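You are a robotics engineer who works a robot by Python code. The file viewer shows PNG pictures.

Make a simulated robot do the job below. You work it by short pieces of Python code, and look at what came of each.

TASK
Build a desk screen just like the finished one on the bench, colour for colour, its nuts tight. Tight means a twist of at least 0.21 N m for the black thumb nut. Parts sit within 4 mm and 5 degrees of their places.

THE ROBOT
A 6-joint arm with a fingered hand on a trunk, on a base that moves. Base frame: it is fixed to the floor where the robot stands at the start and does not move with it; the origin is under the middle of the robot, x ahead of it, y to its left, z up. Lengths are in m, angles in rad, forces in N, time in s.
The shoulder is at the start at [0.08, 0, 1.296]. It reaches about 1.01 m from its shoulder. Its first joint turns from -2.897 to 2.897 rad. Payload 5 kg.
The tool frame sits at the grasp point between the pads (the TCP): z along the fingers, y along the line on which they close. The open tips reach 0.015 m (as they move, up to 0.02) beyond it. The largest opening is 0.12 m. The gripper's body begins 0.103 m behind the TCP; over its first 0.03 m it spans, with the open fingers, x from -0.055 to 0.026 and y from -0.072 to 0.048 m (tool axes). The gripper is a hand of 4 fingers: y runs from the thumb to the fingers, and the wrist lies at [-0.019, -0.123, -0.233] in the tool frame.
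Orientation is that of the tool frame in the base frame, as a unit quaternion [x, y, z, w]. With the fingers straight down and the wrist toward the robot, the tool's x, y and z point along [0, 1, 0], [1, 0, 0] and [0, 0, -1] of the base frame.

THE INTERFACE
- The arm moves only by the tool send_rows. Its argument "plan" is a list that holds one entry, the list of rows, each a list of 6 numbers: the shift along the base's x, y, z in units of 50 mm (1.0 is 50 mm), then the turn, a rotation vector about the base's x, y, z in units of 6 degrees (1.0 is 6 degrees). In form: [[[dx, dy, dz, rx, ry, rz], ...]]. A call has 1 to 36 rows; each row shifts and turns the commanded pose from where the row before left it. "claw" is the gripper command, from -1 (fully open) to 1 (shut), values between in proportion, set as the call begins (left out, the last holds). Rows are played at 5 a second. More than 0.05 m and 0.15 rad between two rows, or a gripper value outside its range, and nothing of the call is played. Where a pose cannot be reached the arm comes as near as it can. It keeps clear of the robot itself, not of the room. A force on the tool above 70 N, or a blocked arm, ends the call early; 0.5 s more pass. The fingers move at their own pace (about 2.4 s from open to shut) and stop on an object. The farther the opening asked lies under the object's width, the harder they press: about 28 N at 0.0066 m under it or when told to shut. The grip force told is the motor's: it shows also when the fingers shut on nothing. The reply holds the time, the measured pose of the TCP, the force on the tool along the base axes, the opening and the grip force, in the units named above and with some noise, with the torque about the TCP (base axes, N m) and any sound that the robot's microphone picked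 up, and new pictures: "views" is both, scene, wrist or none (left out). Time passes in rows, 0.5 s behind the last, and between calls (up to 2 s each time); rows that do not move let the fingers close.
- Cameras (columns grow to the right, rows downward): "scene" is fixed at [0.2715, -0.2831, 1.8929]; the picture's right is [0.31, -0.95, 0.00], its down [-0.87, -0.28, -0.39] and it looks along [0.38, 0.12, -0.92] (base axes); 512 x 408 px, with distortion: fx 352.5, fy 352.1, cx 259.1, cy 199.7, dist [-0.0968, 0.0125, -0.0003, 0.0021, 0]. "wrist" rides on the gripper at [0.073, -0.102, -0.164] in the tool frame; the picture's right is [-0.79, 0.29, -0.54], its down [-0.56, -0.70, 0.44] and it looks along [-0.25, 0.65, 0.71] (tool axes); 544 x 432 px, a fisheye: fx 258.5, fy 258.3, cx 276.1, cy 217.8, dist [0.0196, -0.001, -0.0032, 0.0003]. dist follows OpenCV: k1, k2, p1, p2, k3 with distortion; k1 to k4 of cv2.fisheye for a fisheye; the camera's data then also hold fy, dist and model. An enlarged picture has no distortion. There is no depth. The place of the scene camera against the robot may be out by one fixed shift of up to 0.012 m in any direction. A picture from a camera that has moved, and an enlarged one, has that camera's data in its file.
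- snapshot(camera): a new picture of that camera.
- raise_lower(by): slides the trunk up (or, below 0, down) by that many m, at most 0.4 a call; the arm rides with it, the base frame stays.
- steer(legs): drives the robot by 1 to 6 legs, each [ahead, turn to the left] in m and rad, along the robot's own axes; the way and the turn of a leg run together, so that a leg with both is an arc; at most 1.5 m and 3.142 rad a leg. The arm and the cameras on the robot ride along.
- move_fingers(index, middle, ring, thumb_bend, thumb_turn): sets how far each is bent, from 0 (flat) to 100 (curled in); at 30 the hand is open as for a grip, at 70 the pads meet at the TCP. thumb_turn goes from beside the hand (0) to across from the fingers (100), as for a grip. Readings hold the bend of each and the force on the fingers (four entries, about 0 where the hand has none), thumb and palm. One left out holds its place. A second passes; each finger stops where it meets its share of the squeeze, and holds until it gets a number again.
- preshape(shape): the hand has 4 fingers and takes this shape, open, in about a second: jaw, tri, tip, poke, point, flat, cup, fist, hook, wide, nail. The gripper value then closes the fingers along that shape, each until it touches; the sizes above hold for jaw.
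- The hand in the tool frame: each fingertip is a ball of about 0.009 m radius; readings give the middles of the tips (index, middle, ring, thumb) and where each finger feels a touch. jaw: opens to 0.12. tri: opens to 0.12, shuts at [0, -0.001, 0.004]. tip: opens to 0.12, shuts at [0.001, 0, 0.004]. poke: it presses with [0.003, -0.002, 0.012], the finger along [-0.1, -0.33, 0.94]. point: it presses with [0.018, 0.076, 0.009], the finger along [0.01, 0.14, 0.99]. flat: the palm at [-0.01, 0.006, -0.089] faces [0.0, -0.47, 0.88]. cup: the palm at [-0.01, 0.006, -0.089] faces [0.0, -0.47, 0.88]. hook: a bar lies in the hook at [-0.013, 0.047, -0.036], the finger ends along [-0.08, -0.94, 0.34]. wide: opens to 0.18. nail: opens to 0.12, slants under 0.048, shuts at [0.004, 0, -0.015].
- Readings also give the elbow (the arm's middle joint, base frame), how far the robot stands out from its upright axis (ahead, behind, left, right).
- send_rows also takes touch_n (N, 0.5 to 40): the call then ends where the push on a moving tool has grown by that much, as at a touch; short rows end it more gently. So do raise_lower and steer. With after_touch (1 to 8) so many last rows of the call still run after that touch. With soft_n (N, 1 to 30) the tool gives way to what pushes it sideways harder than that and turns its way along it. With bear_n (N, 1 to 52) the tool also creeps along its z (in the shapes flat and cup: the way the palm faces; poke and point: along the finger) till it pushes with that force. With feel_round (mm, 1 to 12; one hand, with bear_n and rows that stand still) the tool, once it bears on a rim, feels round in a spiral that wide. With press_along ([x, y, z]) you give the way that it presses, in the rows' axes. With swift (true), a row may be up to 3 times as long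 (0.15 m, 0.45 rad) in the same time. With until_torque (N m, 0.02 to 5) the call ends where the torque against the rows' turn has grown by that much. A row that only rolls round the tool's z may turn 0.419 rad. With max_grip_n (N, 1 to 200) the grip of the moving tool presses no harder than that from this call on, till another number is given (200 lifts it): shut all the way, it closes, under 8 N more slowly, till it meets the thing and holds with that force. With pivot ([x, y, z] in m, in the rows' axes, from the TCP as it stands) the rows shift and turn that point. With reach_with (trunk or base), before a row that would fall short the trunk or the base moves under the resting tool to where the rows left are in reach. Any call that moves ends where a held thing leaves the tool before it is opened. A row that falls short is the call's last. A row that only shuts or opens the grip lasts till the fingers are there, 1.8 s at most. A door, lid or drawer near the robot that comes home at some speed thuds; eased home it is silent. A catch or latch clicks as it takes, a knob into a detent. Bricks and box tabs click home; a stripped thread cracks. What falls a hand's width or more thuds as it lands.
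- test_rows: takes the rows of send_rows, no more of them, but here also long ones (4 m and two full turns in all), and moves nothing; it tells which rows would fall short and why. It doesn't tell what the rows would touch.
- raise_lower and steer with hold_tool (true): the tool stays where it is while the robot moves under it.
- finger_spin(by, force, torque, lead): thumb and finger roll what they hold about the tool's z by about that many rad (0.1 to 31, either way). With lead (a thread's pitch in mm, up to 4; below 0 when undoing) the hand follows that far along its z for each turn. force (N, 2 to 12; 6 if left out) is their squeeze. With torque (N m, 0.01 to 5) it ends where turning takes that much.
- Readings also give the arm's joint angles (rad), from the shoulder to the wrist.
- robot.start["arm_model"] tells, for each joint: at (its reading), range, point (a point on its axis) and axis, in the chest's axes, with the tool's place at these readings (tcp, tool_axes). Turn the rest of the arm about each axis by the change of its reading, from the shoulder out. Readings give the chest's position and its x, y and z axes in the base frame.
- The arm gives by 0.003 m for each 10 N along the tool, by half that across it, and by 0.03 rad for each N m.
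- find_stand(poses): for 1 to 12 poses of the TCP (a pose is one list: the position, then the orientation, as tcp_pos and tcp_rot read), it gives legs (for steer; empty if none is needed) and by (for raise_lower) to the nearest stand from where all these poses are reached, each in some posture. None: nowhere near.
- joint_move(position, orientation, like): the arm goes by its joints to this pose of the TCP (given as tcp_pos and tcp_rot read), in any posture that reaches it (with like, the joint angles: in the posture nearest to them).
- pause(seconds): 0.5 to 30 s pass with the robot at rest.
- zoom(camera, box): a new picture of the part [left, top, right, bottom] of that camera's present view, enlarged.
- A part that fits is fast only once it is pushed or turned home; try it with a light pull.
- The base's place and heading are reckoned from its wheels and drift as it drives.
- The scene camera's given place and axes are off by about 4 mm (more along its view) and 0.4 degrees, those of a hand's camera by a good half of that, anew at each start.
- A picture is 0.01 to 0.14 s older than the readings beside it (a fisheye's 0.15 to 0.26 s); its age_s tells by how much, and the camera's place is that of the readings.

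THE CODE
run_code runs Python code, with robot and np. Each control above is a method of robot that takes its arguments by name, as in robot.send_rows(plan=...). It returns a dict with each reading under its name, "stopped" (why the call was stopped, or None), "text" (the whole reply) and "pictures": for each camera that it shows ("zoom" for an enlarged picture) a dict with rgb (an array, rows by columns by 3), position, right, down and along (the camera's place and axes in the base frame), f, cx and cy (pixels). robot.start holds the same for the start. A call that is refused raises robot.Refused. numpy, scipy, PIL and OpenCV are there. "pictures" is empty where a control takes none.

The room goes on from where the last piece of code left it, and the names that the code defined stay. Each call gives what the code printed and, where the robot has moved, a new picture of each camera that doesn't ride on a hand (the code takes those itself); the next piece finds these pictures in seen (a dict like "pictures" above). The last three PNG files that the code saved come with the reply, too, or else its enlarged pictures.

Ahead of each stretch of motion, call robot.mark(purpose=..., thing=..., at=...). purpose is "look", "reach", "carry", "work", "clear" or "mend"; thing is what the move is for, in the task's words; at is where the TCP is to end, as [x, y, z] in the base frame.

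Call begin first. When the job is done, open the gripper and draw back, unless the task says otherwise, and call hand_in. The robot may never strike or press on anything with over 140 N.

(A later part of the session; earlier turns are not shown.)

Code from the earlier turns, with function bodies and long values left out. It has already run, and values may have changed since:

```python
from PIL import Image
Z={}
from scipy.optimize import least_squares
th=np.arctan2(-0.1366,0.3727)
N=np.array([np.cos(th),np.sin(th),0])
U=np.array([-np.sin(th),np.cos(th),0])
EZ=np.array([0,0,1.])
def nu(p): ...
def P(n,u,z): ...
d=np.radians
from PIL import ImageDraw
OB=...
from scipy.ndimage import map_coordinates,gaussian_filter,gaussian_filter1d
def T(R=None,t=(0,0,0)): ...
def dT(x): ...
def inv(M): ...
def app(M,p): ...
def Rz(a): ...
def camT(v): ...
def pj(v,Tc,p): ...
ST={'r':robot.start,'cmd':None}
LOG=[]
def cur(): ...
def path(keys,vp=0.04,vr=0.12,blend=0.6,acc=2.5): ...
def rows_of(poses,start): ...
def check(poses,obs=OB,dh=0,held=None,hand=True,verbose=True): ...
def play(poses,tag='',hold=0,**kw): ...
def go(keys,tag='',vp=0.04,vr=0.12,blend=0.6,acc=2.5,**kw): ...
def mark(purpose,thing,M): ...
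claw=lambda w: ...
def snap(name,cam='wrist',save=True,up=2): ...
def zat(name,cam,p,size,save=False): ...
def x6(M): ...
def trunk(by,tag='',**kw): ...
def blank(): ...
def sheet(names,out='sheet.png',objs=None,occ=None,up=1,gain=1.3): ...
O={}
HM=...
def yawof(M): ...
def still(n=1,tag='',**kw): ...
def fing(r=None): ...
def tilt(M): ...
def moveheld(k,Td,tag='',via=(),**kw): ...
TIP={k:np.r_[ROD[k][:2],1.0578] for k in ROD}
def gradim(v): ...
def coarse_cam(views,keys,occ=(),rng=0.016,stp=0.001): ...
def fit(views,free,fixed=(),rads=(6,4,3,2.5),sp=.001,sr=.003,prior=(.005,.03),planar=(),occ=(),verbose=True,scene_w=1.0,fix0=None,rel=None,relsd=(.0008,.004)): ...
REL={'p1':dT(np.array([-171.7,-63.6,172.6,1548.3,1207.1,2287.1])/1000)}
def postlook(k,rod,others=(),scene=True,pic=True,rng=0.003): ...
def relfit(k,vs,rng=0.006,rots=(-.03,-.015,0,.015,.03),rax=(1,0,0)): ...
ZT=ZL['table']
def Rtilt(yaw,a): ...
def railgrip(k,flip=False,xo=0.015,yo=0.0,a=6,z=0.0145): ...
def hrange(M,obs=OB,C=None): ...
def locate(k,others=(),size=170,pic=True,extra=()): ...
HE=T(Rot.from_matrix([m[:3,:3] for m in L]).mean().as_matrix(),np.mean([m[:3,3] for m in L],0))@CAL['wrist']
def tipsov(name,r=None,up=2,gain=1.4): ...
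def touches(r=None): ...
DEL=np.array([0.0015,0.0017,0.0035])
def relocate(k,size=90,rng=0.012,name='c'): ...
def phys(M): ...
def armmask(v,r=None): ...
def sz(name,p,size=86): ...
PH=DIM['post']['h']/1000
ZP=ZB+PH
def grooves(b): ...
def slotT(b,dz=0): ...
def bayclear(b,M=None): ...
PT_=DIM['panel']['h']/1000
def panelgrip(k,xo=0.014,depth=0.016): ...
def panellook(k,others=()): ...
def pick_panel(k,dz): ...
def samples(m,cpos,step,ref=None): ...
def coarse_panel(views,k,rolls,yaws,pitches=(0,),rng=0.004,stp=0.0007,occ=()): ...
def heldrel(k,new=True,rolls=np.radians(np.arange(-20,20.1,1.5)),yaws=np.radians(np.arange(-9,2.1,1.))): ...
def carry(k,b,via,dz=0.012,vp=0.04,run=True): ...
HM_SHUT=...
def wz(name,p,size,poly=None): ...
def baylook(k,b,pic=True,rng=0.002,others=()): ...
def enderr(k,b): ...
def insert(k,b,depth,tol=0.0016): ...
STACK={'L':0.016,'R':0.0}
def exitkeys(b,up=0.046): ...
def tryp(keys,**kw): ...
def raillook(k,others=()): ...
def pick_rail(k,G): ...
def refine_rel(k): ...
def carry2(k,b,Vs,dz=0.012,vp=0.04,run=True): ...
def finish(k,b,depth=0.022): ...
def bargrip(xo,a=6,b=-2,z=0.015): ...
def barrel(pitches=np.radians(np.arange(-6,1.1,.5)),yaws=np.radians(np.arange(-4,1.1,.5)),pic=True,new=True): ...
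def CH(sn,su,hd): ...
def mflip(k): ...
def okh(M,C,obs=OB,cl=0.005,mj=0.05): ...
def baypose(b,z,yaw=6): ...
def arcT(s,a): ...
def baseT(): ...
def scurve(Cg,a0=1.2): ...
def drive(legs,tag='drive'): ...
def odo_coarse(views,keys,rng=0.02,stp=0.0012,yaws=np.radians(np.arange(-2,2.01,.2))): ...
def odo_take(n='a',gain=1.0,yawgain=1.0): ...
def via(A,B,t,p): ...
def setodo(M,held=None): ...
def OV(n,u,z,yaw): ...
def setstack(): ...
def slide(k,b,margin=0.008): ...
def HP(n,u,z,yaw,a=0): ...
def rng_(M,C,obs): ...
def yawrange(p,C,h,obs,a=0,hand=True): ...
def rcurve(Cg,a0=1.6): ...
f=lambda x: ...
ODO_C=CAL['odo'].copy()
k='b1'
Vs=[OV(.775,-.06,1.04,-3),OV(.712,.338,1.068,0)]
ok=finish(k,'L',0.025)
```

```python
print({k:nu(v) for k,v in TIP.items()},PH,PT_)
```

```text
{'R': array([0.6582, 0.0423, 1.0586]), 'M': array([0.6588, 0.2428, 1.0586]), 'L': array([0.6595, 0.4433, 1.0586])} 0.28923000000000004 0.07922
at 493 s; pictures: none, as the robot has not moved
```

```python
for k in('base','bar','n1','p1'):
    m=O[k]['m'];print(k,O[k].keys(),type(m))
    if isinstance(m,dict):
        for a,b in m.items():
            s=repr(b);print('   ',a,len(b) if hasattr(b,'__len__') else '',s[:700].replace('\n',' '))
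print(HM,HM_SHUT);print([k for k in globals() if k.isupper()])
```

```text
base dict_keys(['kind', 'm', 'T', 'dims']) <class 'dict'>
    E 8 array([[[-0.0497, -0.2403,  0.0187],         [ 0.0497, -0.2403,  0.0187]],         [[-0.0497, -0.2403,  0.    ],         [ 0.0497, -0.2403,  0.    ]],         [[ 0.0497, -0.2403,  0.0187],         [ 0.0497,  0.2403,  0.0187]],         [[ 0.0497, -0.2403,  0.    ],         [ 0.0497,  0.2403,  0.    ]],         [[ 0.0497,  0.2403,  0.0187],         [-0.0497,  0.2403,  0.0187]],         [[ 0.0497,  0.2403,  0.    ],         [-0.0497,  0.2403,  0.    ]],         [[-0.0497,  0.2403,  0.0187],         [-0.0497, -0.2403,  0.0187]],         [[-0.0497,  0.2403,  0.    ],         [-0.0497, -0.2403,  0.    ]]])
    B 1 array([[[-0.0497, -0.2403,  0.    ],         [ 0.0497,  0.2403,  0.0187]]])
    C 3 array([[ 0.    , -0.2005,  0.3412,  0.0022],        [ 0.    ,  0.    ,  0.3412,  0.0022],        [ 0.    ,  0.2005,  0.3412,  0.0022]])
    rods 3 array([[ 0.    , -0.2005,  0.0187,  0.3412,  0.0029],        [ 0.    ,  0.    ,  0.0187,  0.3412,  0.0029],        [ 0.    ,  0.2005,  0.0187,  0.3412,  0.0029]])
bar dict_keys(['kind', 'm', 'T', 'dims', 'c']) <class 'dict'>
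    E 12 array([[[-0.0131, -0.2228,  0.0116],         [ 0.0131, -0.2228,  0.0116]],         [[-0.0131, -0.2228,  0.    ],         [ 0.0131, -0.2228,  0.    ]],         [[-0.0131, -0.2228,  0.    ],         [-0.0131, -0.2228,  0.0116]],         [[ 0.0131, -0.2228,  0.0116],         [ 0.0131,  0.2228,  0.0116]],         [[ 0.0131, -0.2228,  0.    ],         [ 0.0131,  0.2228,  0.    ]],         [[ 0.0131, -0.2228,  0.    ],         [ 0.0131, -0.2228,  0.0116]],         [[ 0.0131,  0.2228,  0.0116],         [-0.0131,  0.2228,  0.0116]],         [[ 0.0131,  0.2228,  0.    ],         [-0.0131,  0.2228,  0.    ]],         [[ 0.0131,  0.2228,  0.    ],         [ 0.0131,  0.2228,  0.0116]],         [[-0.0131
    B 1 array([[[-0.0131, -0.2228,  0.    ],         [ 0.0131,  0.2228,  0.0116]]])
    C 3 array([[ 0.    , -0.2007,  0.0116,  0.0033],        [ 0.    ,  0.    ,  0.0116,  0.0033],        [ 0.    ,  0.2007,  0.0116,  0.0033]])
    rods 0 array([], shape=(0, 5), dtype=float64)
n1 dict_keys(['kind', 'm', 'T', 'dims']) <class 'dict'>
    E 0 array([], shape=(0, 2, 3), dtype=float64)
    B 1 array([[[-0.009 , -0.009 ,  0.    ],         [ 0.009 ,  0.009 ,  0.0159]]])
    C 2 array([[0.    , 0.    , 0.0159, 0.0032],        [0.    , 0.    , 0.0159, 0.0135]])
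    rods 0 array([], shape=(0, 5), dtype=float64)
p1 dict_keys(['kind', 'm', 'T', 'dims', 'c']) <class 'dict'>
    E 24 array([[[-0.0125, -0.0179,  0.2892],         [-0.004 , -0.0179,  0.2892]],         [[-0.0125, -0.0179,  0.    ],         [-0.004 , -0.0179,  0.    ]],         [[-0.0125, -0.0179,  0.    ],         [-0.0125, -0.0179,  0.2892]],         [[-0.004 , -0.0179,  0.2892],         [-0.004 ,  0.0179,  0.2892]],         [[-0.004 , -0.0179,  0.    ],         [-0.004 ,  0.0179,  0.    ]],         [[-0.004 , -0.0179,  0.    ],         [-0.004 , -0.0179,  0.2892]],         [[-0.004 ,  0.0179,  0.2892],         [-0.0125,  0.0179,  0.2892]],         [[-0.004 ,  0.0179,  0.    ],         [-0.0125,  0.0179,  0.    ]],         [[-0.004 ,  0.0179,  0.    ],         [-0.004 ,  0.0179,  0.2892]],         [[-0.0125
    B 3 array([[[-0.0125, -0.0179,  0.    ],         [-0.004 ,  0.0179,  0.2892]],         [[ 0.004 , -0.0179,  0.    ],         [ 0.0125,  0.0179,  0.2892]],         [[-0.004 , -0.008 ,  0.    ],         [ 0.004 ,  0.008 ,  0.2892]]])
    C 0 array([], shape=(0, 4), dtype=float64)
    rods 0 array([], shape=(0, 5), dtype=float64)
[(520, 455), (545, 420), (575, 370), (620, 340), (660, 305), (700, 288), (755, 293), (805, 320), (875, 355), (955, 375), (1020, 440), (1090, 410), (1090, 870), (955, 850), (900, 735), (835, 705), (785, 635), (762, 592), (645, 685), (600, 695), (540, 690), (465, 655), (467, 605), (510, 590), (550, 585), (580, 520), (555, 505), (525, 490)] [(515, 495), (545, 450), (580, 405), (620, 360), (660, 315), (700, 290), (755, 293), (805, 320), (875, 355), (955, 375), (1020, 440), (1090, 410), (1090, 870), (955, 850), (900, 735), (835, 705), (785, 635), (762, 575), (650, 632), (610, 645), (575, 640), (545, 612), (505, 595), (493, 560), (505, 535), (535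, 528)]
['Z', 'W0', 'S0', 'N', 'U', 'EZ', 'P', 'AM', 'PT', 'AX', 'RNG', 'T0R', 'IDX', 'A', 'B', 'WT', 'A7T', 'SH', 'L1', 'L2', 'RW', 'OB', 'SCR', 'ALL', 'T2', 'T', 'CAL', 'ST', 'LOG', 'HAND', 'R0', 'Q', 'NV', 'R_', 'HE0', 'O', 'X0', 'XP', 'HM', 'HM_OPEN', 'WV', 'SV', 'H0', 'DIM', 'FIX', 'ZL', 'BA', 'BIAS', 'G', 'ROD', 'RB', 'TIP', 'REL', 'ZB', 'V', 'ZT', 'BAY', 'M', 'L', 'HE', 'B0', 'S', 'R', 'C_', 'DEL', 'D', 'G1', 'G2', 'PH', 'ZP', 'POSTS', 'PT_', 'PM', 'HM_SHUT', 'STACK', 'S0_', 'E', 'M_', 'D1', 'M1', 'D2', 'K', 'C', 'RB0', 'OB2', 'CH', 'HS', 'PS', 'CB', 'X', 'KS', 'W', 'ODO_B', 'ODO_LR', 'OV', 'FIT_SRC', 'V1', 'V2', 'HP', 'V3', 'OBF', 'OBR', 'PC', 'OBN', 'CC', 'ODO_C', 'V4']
at 493 s; pictures: none, as the robot has not moved
```

```python
ST['wv']=snap('v',save=False)
wz('rl0',TIP['L']-EZ*.02,60);wz('rm0',TIP['M']-EZ*.02,60);zat('sR','scene',TIP['R']-EZ*.015,86);zat('sM','scene',TIP['M']-EZ*.015,86)
sz('c',app(O['bar']['T'],[0,.13,.01]),100);sz('d',app(O['bar']['T'],[0,-.13,.01]),100)
fit(['c','d'],[],[],planar=['bar']);print(nu(O['bar']['T'][:3,3]),yawof(O['bar']['T']),tilt(O['bar']['T']))
sheet(['rl0','rm0','sR','sM','c','d'],objs=[O[j] for j in('base','p1','p2','p3','bar')])
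setodo(ODO_C)
Mb=O['bar']['T'];R=Mb[:3,:3]@Rz(-th)@Rtilt(th+d(5),d(5))
G=phys(T(R,app(Mb,[0,0,.0058])+EZ*.004+R[:,0]*.003));print(nu(G[:3,3]),nu(G[:3,2]))
c=cur();A=T(None,EZ*.035)@G;V1=T(None,EZ*.065)@c;V2=HP(.68,.27,1.105,5,0);V3=HP(.675,-.03,1.10,5,2);V4=HP(.625,-.19,.95,5,4)
pp=tryp([V1,V2,V3,V4,A],blend=0.7);check([G])
```

```text
fix [0. 0. 0. 0. 0. 0.] d [ 0.   0.1 -0. ] sd [0.1 0.2 0.5]
   c/bar:138/144 d/bar:133/143
[ 0.6178 -0.2019  0.7434] 0.23144643267986362 [0.03 2.04]
[ 0.616  -0.2005  0.7572] [-0.0085  0.0513 -0.9986]
23 rows; clear {'h:table': (59, 22), 'h:rack': (38, 22), 'h:rM': (34, 4), 'h:rR': (34, 9), 'h:pL': (54, 0), 'h:pM': (51, 0), 'h:panL': (6, 0), 'h:bar': (29, 22)} max dq [0.13 0.03 0.   0.11 0.09 0.09 0.1 ] q6 -1.89 -1.23 end q [ 1.72 -0.01  0.    1.56  0.58 -1.23 -1.05]
1 rows; clear {'h:table': (24, 0), 'h:rack': (14, 0), 'h:bar': (1, 0)} max dq  q6 -1.14 -1.14 end q [ 1.72  0.    0.    1.43  0.6  -1.14 -1.11]
at 493 s; pictures: scene, sheet.png
```

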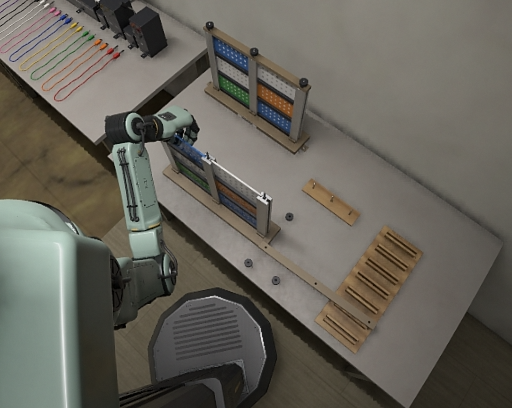

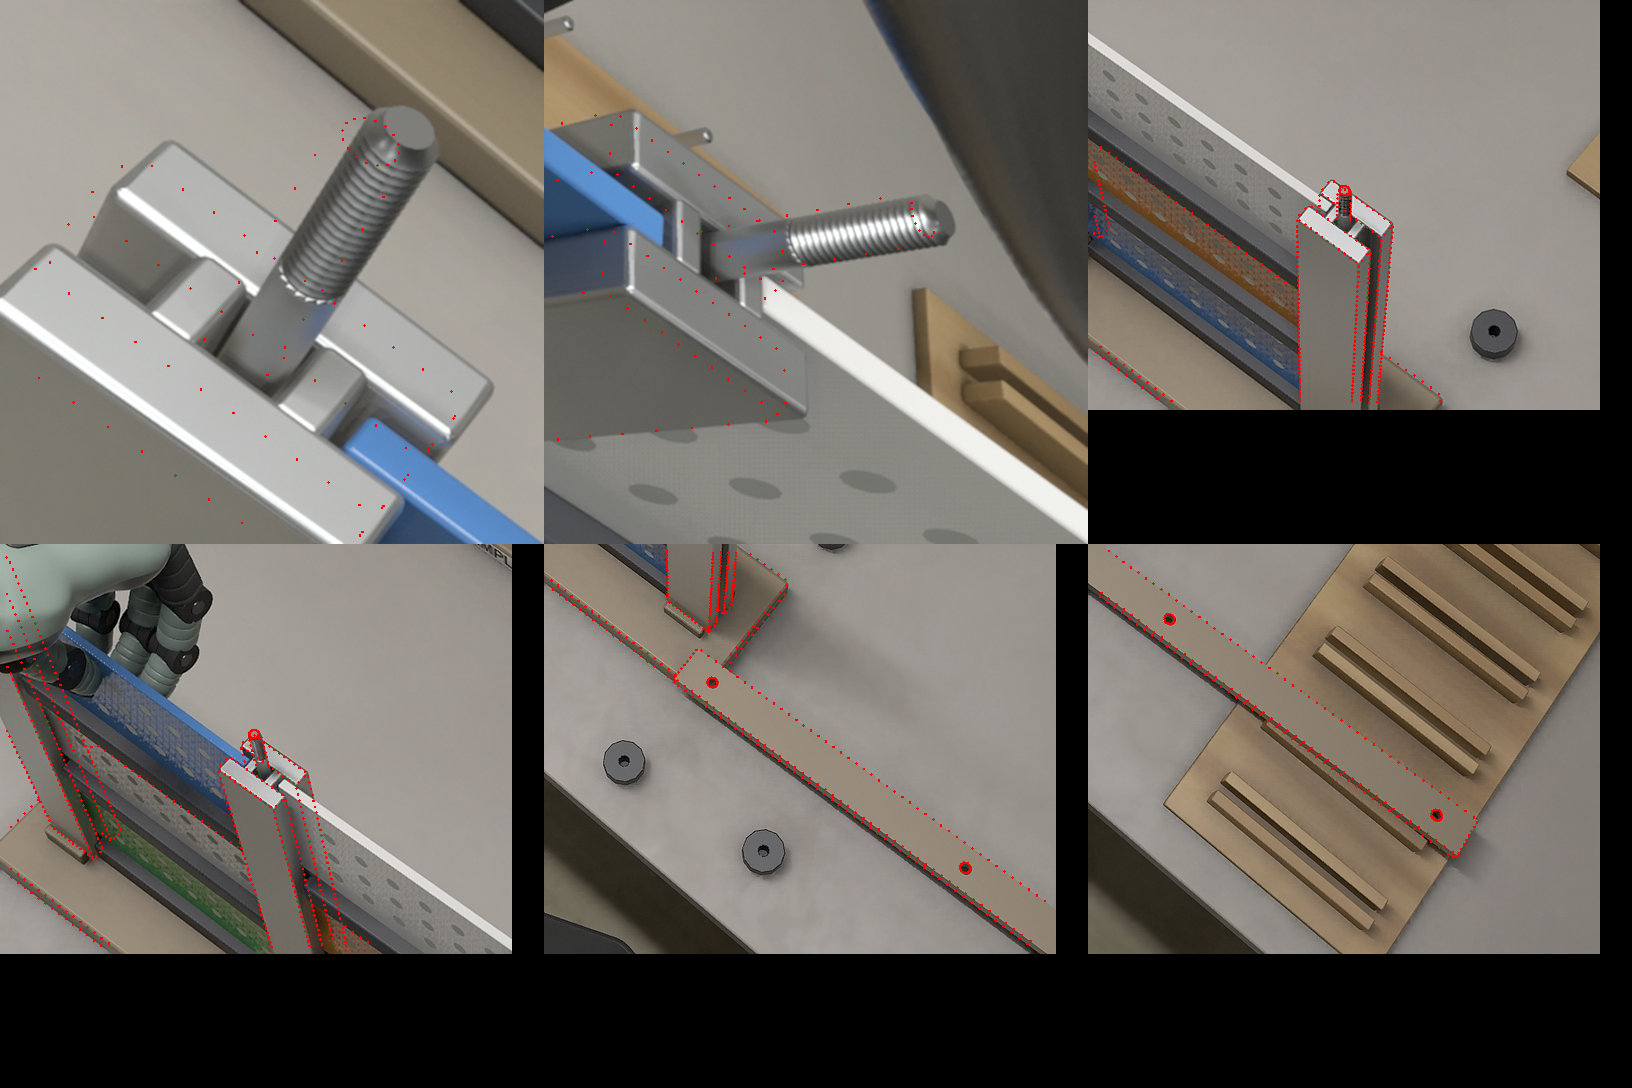

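```python
R=Mb[:3,:3]@Rz(-th)@Rtilt(th+d(6.3),d(6))
G=phys(T(R,app(Mb,[0,0,.0058])+EZ*.0042+R[:,0]*.003))
A=T(None,EZ*.03)@G
pp=tryp([V1,V2,V3,V4,A],blend=0.7)
if pp:
    mark('clear','blue panel',V1)
    r=still(1,'open',claw=claw(0.046))
    mark('reach','top bar',G)
    r=play(pp,'over bar',hold=2)
    ST['wv']=snap('v',save=False);M=O['bar']['T'].copy()
    wz('a',app(M,[0,.14,.01]),150);wz('b',app(M,[0,-.17,.01]),110);wz('e',app(M,[0,.02,.01]),110)
    x=coarse_cam(['a','b','e'],['bar']);x=fit(['a','b','e'],[],['bar','base'],fix0=x,sp=.002)
    Mt=camT('a')@inv(HE)@T(None,DEL);Ab=inv(Mt)@M;print('middle in tool',(app(Ab,[0,0,.0058])*1000).round(1),'axis in tool',Ab[:3,1].round(3))
    print('planned',(app(inv(A@T(None,DEL))@M,[0,0,.0058])*1000).round(1))
    sheet(['a','b','e'],objs=[O['bar'],O['base']]);zat('sL','scene',TIP['L']-EZ*.015,86);zat('sM','scene',TIP['M']-EZ*.015,86);zat('sR','scene',TIP['R']-EZ*.015,86)
    sheet(['sL','sM','sR'],out='rods.png',objs=[O[j] for j in('base','p1','p2','p3')])
```

```text
23 rows; clear {'h:table': (54, 22), 'h:rack': (34, 22), 'h:rM': (33, 4), 'h:rR': (33, 9), 'h:pL': (54, 0), 'h:pM': (51, 0), 'h:panL': (6, 0), 'h:bar': (25, 22)} max dq [0.13 0.03 0.   0.12 0.09 0.09 0.1 ] q6 -1.89 -1.24 end q [ 1.73  0.    0.    1.52  0.59 -1.24 -1.08]
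open t495.0 nuz [0.6614 0.354  1.0179]  F [ 0.5 -0.1  0. ] M [ 0.02  0.02 -0.03] w 0.0444 g 0.0 h 1.4809 stop: None
over bar t500.1 nuz [ 0.6174 -0.2011  0.7891]  err mm [ 1.4 -0.5  1.6] mrad [ 7. -0. -0.] F [ 0.3 -0.1  0.3] M [ 0.01 -0.03  0.  ] w 0.0447 g 0.1 h 1.4809 stop: None
  fix [-2.3  0.6 -0.8 -1.6  5.2 -5.9] d [] sd []
   a/bar:78/87 a/base:7/45 b/bar:62/72 e/bar:36/49
middle in tool [-5.3 -0.5 33.6] axis in tool [0.989 0.11  0.103]
planned [-5.4  0.2 34.1]
at 500 s; pictures: scene, sheet.png, rods.png
```

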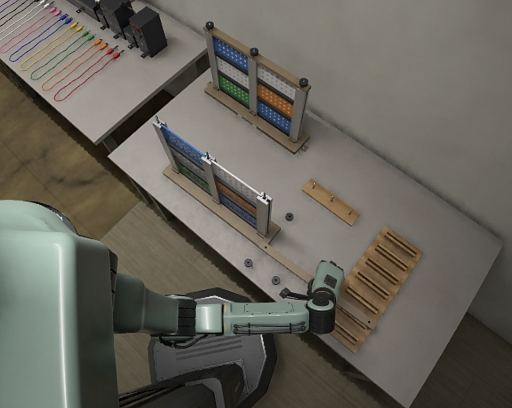

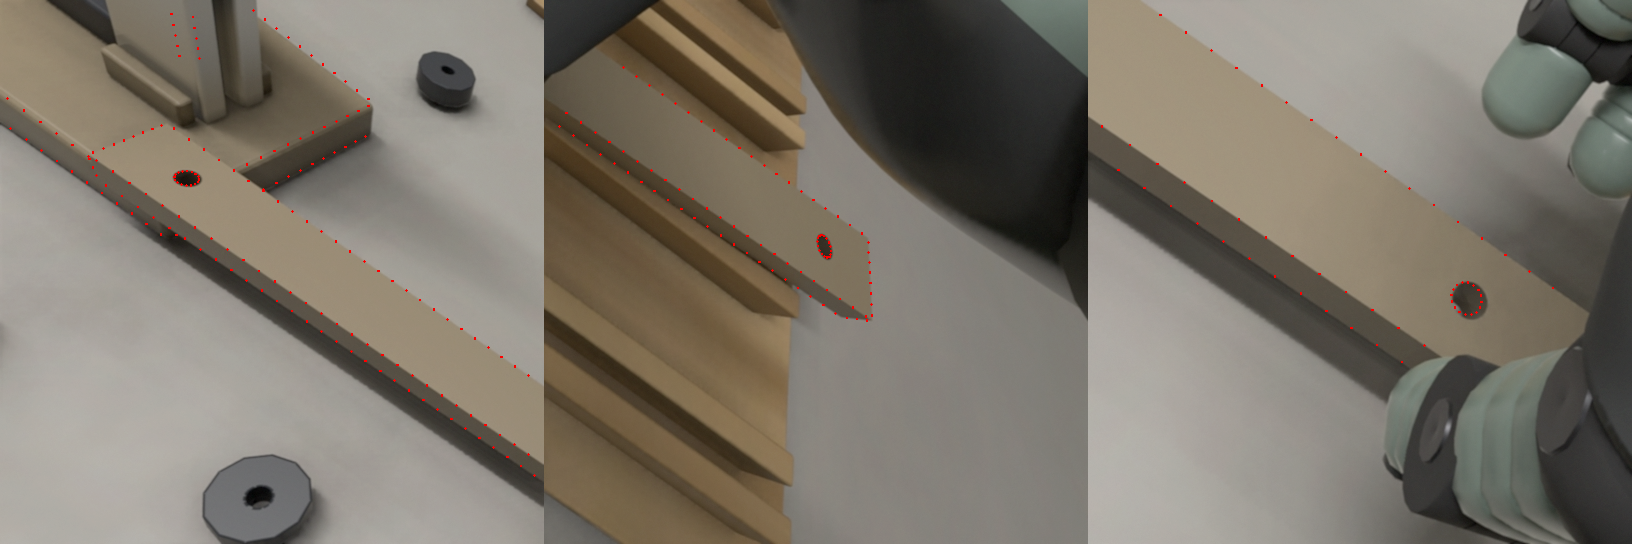

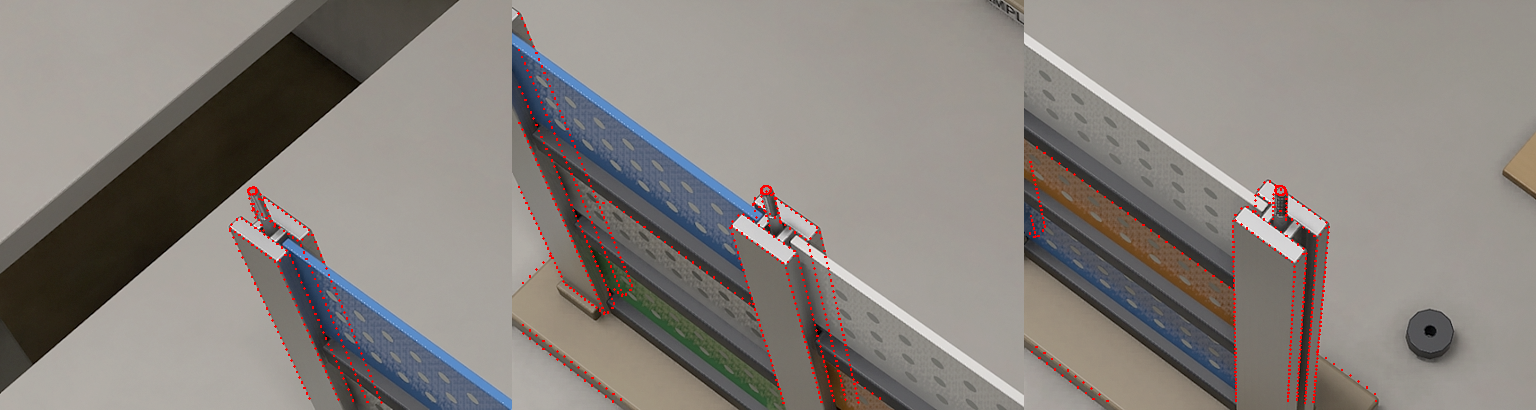

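```python
r=go([T(None,-EZ*.0295)@cur()],'down',vp=0.008,acc=1,touch_n=3,hold=1);fing()
if not r['stopped']:
    ST['wv']=snap('v',save=False)
    wz('a',app(M,[0,.14,.01]),150);wz('b',app(M,[0,-.17,.01]),110)
    x=coarse_cam(['a','b'],['bar']);x=fit(['a','b'],[],['bar'],fix0=x,sp=.002)
    Mt=camT('a')@inv(HE)@T(None,DEL);t=app(inv(Mt)@M,[0,0,.0058])*1000;print('middle in tool',t.round(1));REL['bar']=inv(camT('a'))@M
    if abs(t[2]-4)<2 and abs(t[1])<4:
        r=still(3,'grip',claw=1.0,max_grip_n=22);fing()
        mark('carry','top bar',P(.659,.243,ZP+.014))
        r=go([T(None,EZ*.03-N*.002)@cur()],'lift',vp=0.01,acc=1.5,hold=2);fing()
        barrel(pitches=np.radians(np.arange(-3,3.1,.5)),yaws=np.radians(np.arange(-2,2.1,.5)))
```

```text
down t501.8 nuz [ 0.6161 -0.2009  0.7571]  err mm [ 0.1 -0.3 -0.9] mrad [ 6. -2. -0.] F [-0.3  0.2  0.8] M [-0.02  0.02  0.01] w 0.0447 g 0.2 h 1.4809 stop: None
   ff [0.0, 0.0, 0.0, 0.0, 0.1, 0.0] bend [55.0, 55.0, 55.0, 55.0, 100.0] tips [[7.4, 32.7, 4.2], [-14.4, 31.8, 4.8], [-36.7, 32.9, 0.3], [0.2, -33.5, 2.7]] []
  fix [-1.3  1.4 -1.  -1.5  1.3 -5.3] d [] sd []
   a/bar:71/84 b/bar:58/68
middle in tool [-2.4  0.3  5.5]
grip t503.6 nuz [ 0.616  -0.2009  0.7571]  err mm [-0.  -0.3 -0.9] mrad [ 6. -2. -0.] F [-0.4 -1.3 -0.4] M [ 0.02 -0.02  0.03] w 0.0218 g 22.3 h 1.4809 stop: None
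   ff [10.4, 6.1, 2.7, 0.0, 19.2, 0.1] bend [63.0, 64.0, 66.0, 62.0, 100.0] tips [[7.9, 20.2, 3.1], [-15.0, 17.6, 4.4], [-35.4, 14.6, -0.2], [0.7, -20.0, 4.1]] ['touch: [[0.008, 0.0142, 0.0043], [-0.0135, 0.0101, 0.0054], [-0.0339, 0.0078, -0.0002], [0.0005, -0.0137, 0.003]]']
lift t505.1 nuz [ 0.6136 -0.2001  0.788 ]  err mm [-0.3  0.5  0. ] mrad [ 7. -0. -0.] F [ 0.2 -0.3 -1.7] M [0.02 0.05 0.04] w 0.0214 g 22.3 h 1.4809 stop: None
   ff [10.8, 6.1, 2.3, 0.0, 19.2, 0.0] bend [63.0, 64.0, 67.0, 62.0, 100.0] tips [[7.9, 20.2, 3.1], [-13.7, 16.6, 5.3], [-35.4, 14.6, -0.2], [0.7, -20.0, 4.1]] ['touch: [[0.0081, 0.014, 0.0041], [-0.0126, 0.0113, 0.0047], [-0.0338, 0.0086, -0.0001], [-0.0002, -0.0136, 0.0023]]']
  fix [-0.6  1.2 -0.9 -3.1 -0.5  2.1] d [ -2.2   1.   -0.6 -12.1  34.6 -12.1] sd [0.2 0.3 0.7 4.7 7.  1.3]
   a/bar:93/95 b/bar:30/73 c/bar:94/96 d/bar:65/68
  ends [0.6176 0.0183 0.7687] [ 0.6097 -0.4216  0.776 ] yaw -1.1 tilt [1.97 0.92] [   -7.8    50.9   214.6  2391.  -1243.8  1035.9]
at 505 s; pictures: scene, sheet.png
```

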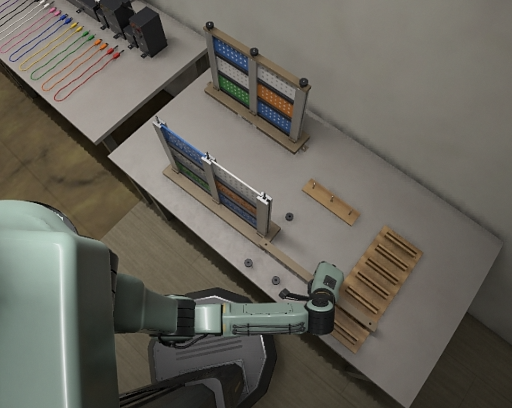

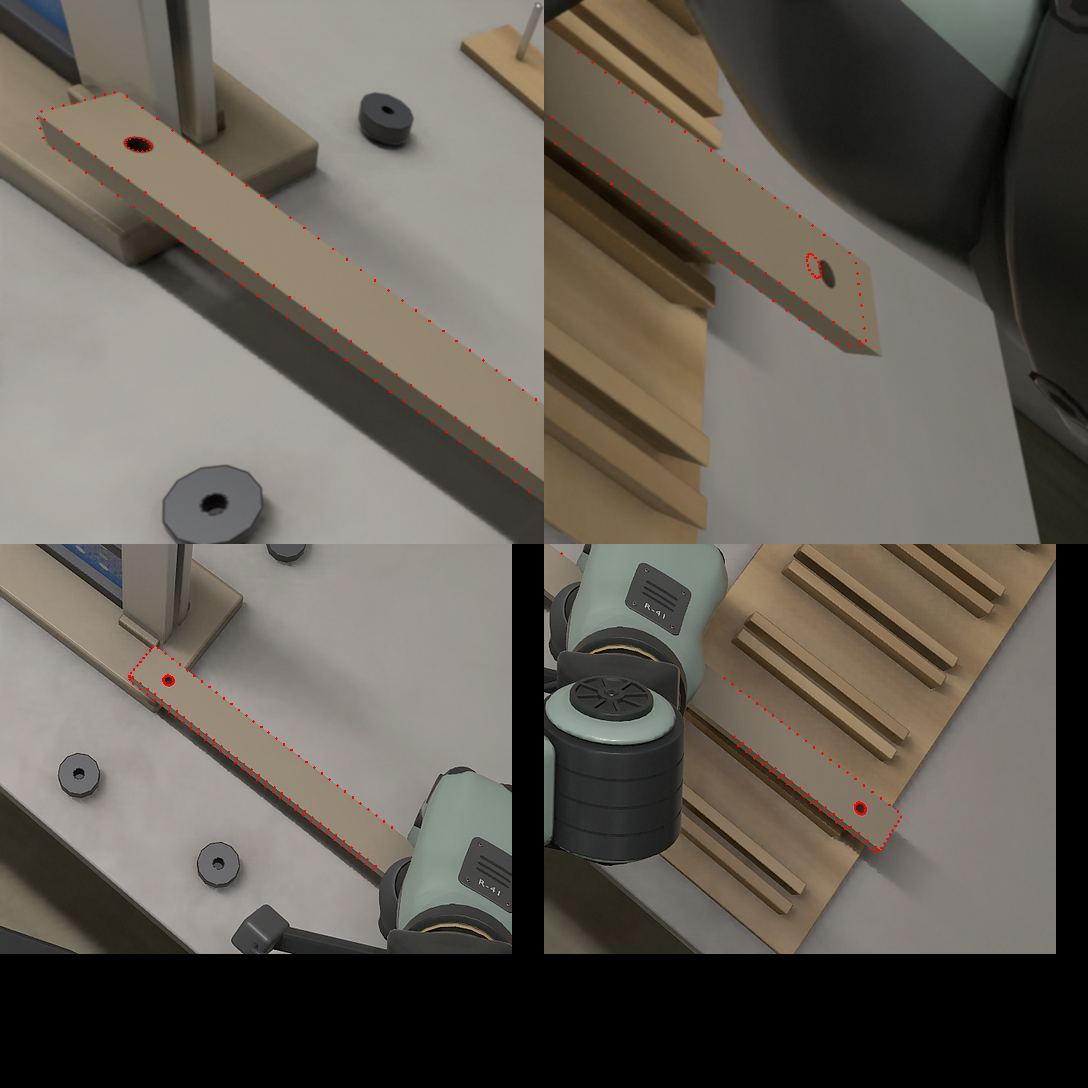

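```python
O['bar']['m']['C'][:,3]=0.0036;O['bar']['m']['C'][:,1]=np.array([-1,0,1])*.2006
def circpx(n,M,c,r,rng=22,ax=None):
    """best 2-D shift of a model circle (object frame, normal z) in view n: returns the pixel of its centre and a score"""
    v=Z[n];Tc=camT(v);a=np.arange(40)*np.pi/20;pl=np.array(c)+r*np.c_[np.cos(a),np.sin(a),0*a]
    uv=pj(v,Tc,app(M,pl));t2=np.roll(uv,-1,0)-np.roll(uv,1,0);t2/=np.linalg.norm(t2,axis=1)[:,None];n2=np.c_[-t2[:,1],t2[:,0]]
    c2=pj(v,Tc,app(M,np.array([c])))[0];n2*=np.sign(((uv-c2)*n2).sum(1))[:,None]
    g=gaussian_filter(255*np.sqrt(v['rgb'].mean(2)/255.),1.0);gy,gx=np.gradient(g)
    def sc(s):
        p=uv[None]+s[:,None,:];G_=map_coordinates(gx,[p[...,1],p[...,0]],order=1,mode='nearest')*n2[:,0]+map_coordinates(gy,[p[...,1],p[...,0]],order=1,mode='nearest')*n2[:,1]
        return np.tanh(G_/10).mean(1)
    s0=np.zeros(2)
    for R_,st in((rng,1.),(1.2,.1)):
        q=np.arange(-R_,R_+1e-9,st);s=s0+np.array(np.meshgrid(q,q)).reshape(2,-1).T;y=sc(s);s0=s[y.argmax()]
    return c2+s0,y.max(),s0
def holefit(pairs,k='bar',sp=.001,sr=.003,fix0=None):
    M0=O[k]['T'].copy();H=O[k]['m']['C'];obs=[]
    for n,i in pairs:
        p,s,s0=circpx(n,M0,H[i,:3],H[i,3]);print('   ',n,i,s0.round(1),round(s,2),end=';')
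        if s>0.3:obs.append((n,i,p))
    wv=[n for n in Z if Z[n].get('cam')=='wrist' and Z[n].get('stop')==len(LOG)];c=T(None,O[k]['c'])
    f0=np.zeros(6) if fix0 is None else fix0
    def f(x):
        for n in wv:Z[n]['fix']=dT(f0+x[:6])
        O[k]['T']=M0@c@dT(x[6:])@inv(c)
        r=[(pj(Z[n],camT(n),app(O[k]['T'],H[i:i+1,:3]))[0]-p)/.5 for n,i,p in obs]
        return np.r_[np.concatenate(r),x[:3]/sp,x[3:6]/sr,x[6:9]/.005,x[9:]/np.array([.05,.02,.05])]
    s=least_squares(f,np.zeros(12),x_scale=1e-3);print(' res px',(f(s.x)[:2*len(obs)]*.5).round(1));return f0+s.x[:6]
for n in'ab':Z[n]['fix']=np.eye(4)
x=holefit([('a',2),('b',0),('c',2),('d',0)])
fit(['a','b','c','d'],['bar'],[],rads=(4,3,2.5),prior=(.002,.03),occ=['p1','p2','p3'],fix0=x);REL['bar']=inv(camT('a'))@O['bar']['T'];M=O['bar']['T']
print('  ends',nu(app(M,[0,.22,0])),nu(app(M,[0,-.22,0])),'yaw',yawof(M).round(1),'tilt',tilt(M),x6(REL['bar']))
sheet(['a','b','c','d'],objs=[O['bar']])
```

```text
a 2 [ 2.9 -3.8] 0.99;    b 0 [13.1 -1.6] 0.95;    c 2 [-0.3 -0.2] 1.0;    d 0 [0.1 0.1] 0.99; res px [-0.   0.  -0.   0.  -0.1 -0.2  0.2  0.1]
  fix [-0.8  1.   0.1 -1.8 -1.7 -0.3] d [ 0.   0.1 -0.3 -0.4  0.9 -0.1] sd [0.2 0.2 0.6 4.1 6.1 1.2]
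   a/bar:93/95 b/bar:70/73 c/bar:94/96 d/bar:65/68
  ends [0.6178 0.0186 0.7677] [ 0.6088 -0.4211  0.7798] yaw -1.2 tilt [2.03 1.53] [   -7.3    50.6   212.3  2384.8 -1238.1  1026.2]
at 505 s; pictures: sheet.png
```

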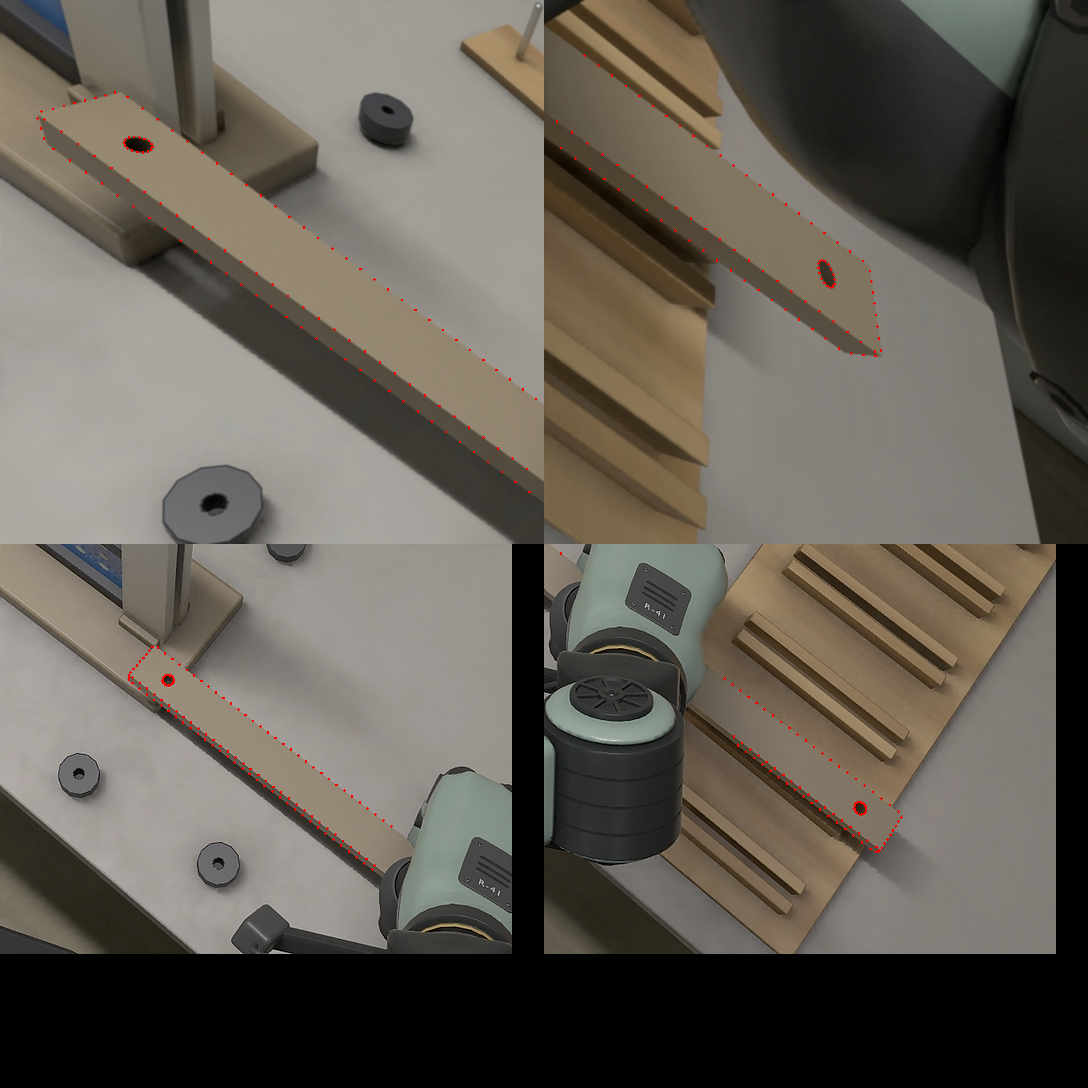

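```python
k='bar';ZTIP=ZT+0.3412
def barT(dz): 
    Bm=O['base']['T'];return T(Bm[:3,:3],np.r_[Bm[:2,3],ZTIP+dz])
up=0.06;M1=T(None,EZ*up)@O[k]['T'];c=T(None,EZ*up)@cur();Hd=inv(M1)@c
Vs=[OV(.612,-.20,.97,-.8),OV(.62,-.185,1.092,-.4),OV(.665,.03,1.098,0)];Td=barT(.027)
pp=path([c]+[V@Hd for V in Vs]+[Td@Hd],vp=0.032,acc=3,blend=1.0)
OB.pop('bar',None)
check(pp,dh=up,held=[(app(inv(Hd),[0,y,.006]),.013) for y in np.linspace(-.21,.21,29)])
print([nu((M@inv(Hd))[:3,3]).round(3).tolist() for M in pp[4:20]])
```

```text
24 rows; clear {'h:rL': (18, 22), 'h:rM': (18, 22), 'h:rR': (18, 22), 'h:pL': (53, 22), 'h:pM': (53, 22), 'h:pR': (16, 6), 'h:panR': (42, 6), 'h:panL': (53, 23)} max dq [0.11 0.03 0.   0.09 0.07 0.08 0.08] q6 -1.83 -1.26 end q [ 0.38 -0.02  0.    2.3  -0.15 -1.61  0.32]
[[0.613, -0.2, 0.949], [0.613, -0.198, 0.981], [0.615, -0.195, 1.013], [0.617, -0.19, 1.044], [0.62, -0.179, 1.073], [0.626, -0.154, 1.09], [0.633, -0.123, 1.093], [0.639, -0.092, 1.095], [0.646, -0.061, 1.095], [0.652, -0.03, 1.096], [0.658, 0.001, 1.097], [0.662, 0.033, 1.097], [0.664, 0.064, 1.096], [0.663, 0.096, 1.094], [0.662, 0.128, 1.092], [0.661, 0.159, 1.09]]
at 505 s; pictures: none, as the robot has not moved
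```

```python
def barlook(pic=True,tips=True):
    k='bar';ST['wv']=snap('v',save=False);M=camT(ST['wv'])@REL[k];O[k]['T']=M
    hl=app(M,[0,.2,.01]);hr=app(M,[0,-.2,.01])
    wz('a',(hl+TIP['L'])/2-EZ*.016,84);wz('b',(hr+TIP['R'])/2-EZ*.016,60);wz('e',app(M,[0,.06,-.01]),150);wz('f',P(.66,.40,.85),130);sz('c',hr-EZ*.015);sz('d',hl-EZ*.015)
    wv=['a','b','e','f'];ps=['p1','p2','p3']
    x=coarse_cam(wv,ps+['base'],[k]);x=fit(wv,[],ps+['base'],fix0=x,occ=[k,'b1','w1','L2','R1'],verbose=False);O[k]['T']=camT('a')@REL[k]
    pr=[('a',2),('b',0),('c',0)]
    for n,i,h in(('d',2,hl),):
        uv=pj(Z[n],camT(n),h[None])[0].astype(int)
        if not Z[n]['mask'][uv[1],uv[0]]:pr.append((n,i))
    holefit(pr,sp=1e-5,sr=1e-5,fix0=x)
    x=fit(wv+['c','d'],[k],['base'],planar=ps,rads=(4,3,2.5),fix0=x,prior=(.0015,.02),occ=['b1','w1','L2','R1'],verbose=pic);REL[k]=inv(camT('a'))@O[k]['T']
    S=inv(barT(0))@O[k]['T'];e=np.array([app(S,[0,y,0])-[0,y,0] for y in(.2005,0,-.2005)])*1000
    print('  holes-rods (n,u,up) L',e[0].round(2),'M',e[1].round(2),'R',e[2].round(2),'roll %.1f'%np.degrees(S[0,2]),'rel',x6(REL[k]))
    if pic:sheet(['a','b','e','f','c','d'],objs=[O[j] for j in [k,'base']+ps],occ=[O[j] for j in [k,'base','b1','w1','L2','R1']+ps])
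    else:blank()
    return e
r=trunk(up,'lift');O[k]['T']=T(None,EZ*up)@O[k]['T']
if not r['stopped'] and robot.test_rows(plan=[rows_of(pp,cur())])['text'].startswith('every'):
    r=moveheld(k,Td,'over rods',via=Vs,vp=0.032,acc=3,blend=1.0,hold=3);fing()
    e=barlook()
```

```text
lift t506.4 nuz [ 0.6148 -0.2007  0.8486]  err mm [ 0.8 -0.1  0.6] mrad [ 7. -0. -0.] F [-0.8  0.7 -1.5] M [ 0.01  0.   -0.01] w 0.0214 g 21.9 h 1.5402 stop: None
over rods t512.0 nuz [0.6589 0.2433 1.099 ]  err mm [-0.4 -0.  -0.1] mrad [ 6. -5.  1.] F [-0.3 -0.3 -2.2] M [0.01 0.04 0.04] w 0.0213 g 21.8 h 1.5402 stop: None
   ff [10.5, 6.0, 3.0, 0.1, 19.5, 0.0] bend [63.0, 65.0, 68.0, 62.0, 100.0] tips [[7.9, 20.2, 3.1], [-14.4, 17.4, 4.5], [-35.8, 14.1, 0.5], [1.4, -21.5, 3.0]] ['touch: [[0.0086, 0.0139, 0.0046], [-0.0132, 0.0102, 0.0044], [-0.0349, 0.0076, -0.0001], [0.0001, -0.0144, 0.0029]]']
    a 2 [9.3 2.3] 0.99;    b 0 [ 8.1 14. ] 0.98;    c 0 [-4.   0.1] 0.97;    d 2 [ 5.2 -0.1] 1.0; res px [ 0.4  0.4  0.3 -0.6 -0.7  1.4 -1.4 -0.8]
  fix [-4.   0.2 -0.8 -0.8  1.8 -2.5] d [  0.1  -0.2  -0.1   2.3 -14.3   1.3   0.2   0.3   3.7   0.1   0.1   4.1   0.2   0.5   4.7] sd [0.1 0.1 0.2 0.6 3.8 0.4 0.1 0.2 3.1 0.2 0.2 8.6 0.1 0.1 4.1]
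   a/bar:54/54 a/p1:46/68 b/bar:59/61 b/p3:32/52 e/bar:57/69 e/p2:46/84 e/base:25/43 f/bar:16/16 f/p1:113/165 f/p2:39/61 f/base:69/102 c/bar:83/87 c/p2:7/13 c/p3:107/140 c/base:30/32 d/bar:22/40
  holes-rods (n,u,up) L [ 2.01  1.63 22.73] M [-0.23  1.66 25.44] R [-2.47  1.7  28.16] roll -1.2 rel [   -7.4    50.7   212.4  2394.9 -1230.5  1001.1]
at 512 s; pictures: scene, sheet.png
```

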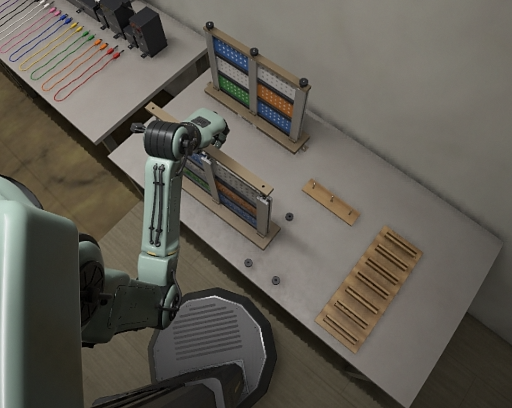

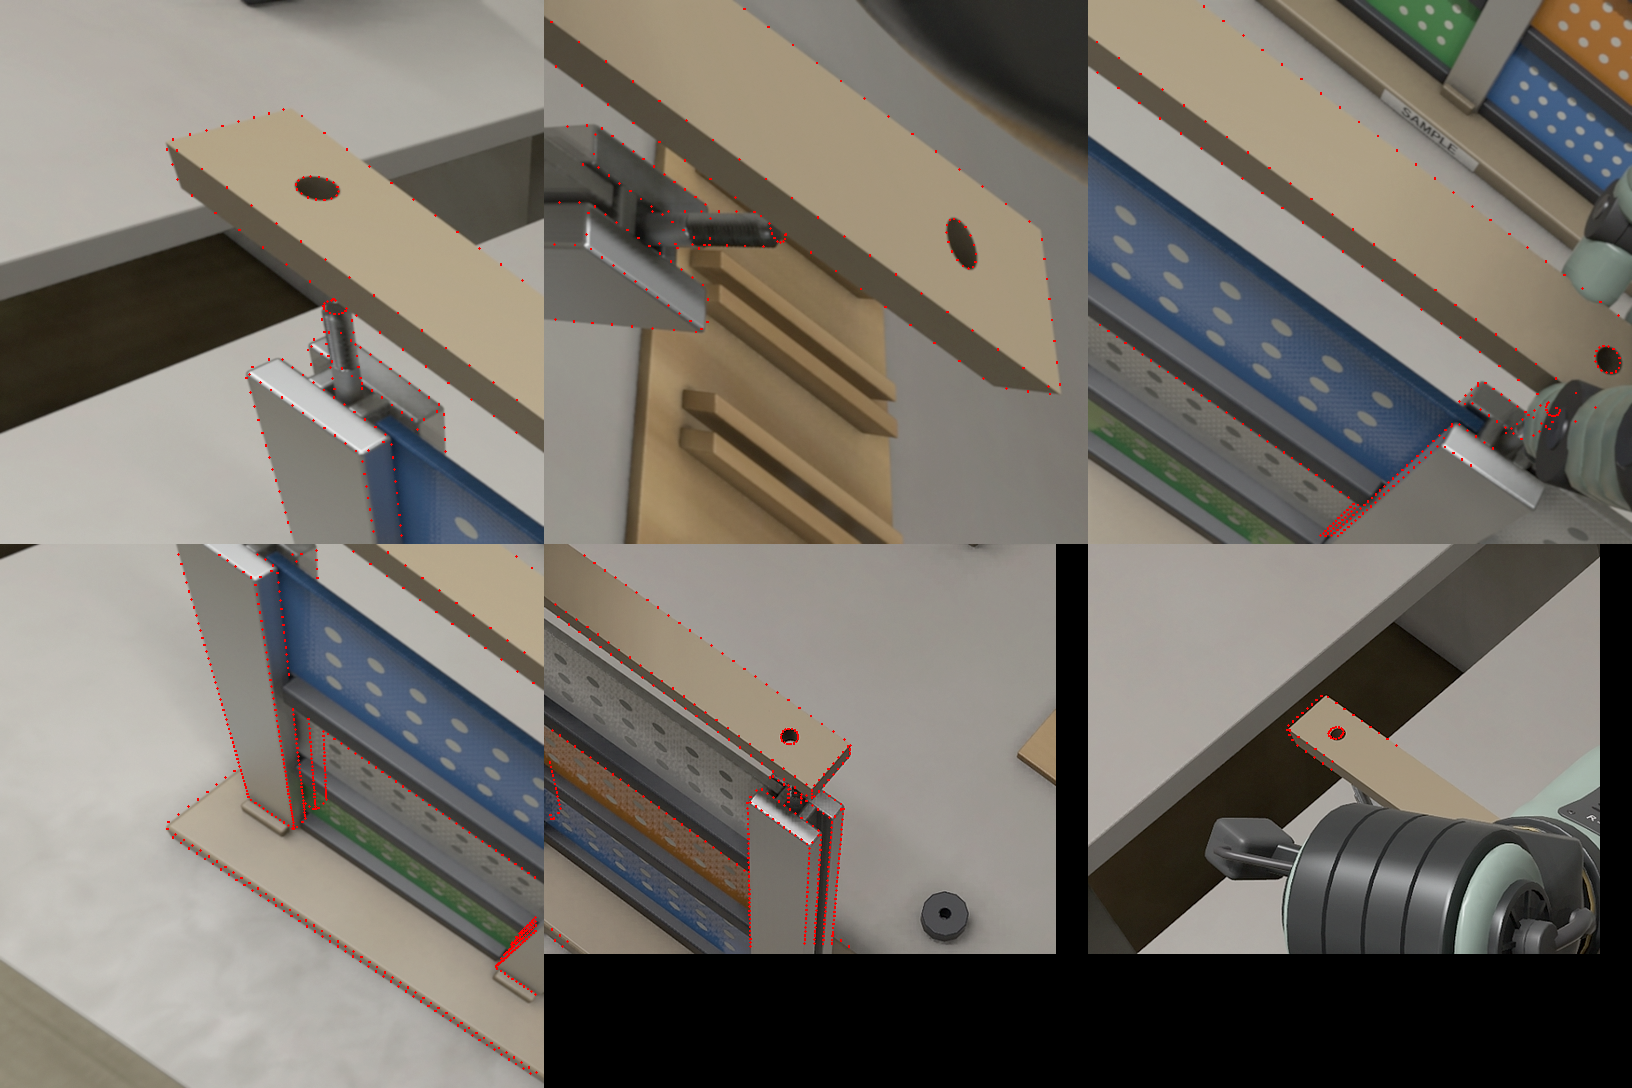

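```python
def tile(n,pts,R_=22,k=8,objs=()):
    v=Z[n];Tc=camT(v);uv=pj(v,Tc,np.array(pts));x0,y0=(uv.mean(0)-R_).astype(int)
    im=Image.fromarray(np.clip(v['rgb']*1.3,0,255).astype(np.uint8)).crop((x0,y0,x0+2*R_,y0+2*R_)).resize((2*R_*k,2*R_*k),Image.BICUBIC);dr=ImageDraw.Draw(im)
    for p in(uv-[x0,y0]+.5)*k-.5:dr.ellipse([p[0]-1.2,p[1]-1.2,p[0]+1.2,p[1]+1.2],fill='red')
    return im
def rodpts(i,n):
    Bm=O['base']['T'];c=app(Bm,[0,(i-1)*.2005,.3412]);a=np.arange(20)*np.pi/10;cp_=camT(n)[:3,3];dd=np.cross(EZ,c-cp_);dd/=np.linalg.norm(dd)
    return list(c+.0022*np.c_[np.cos(a),np.sin(a),0*a])+[c+s*.003*dd-EZ*z for s in(-1,1) for z in np.arange(.001,.034,.003)]
ims=[tile('sL',rodpts(2,'sL'),26,8),tile('sM',rodpts(1,'sM'),26,8),tile('sR',rodpts(0,'sR'),26,8),tile('a',rodpts(2,'a'),69,3),tile('b',rodpts(0,'b'),69,3)]
S_=Image.new('RGB',(416*3,416*2))
for i,im in enumerate(ims):S_.paste(im,(i%3*416,i//3*416))
S_.save('tiles.png')
```

```text
at 512 s; pictures: tiles.png
```

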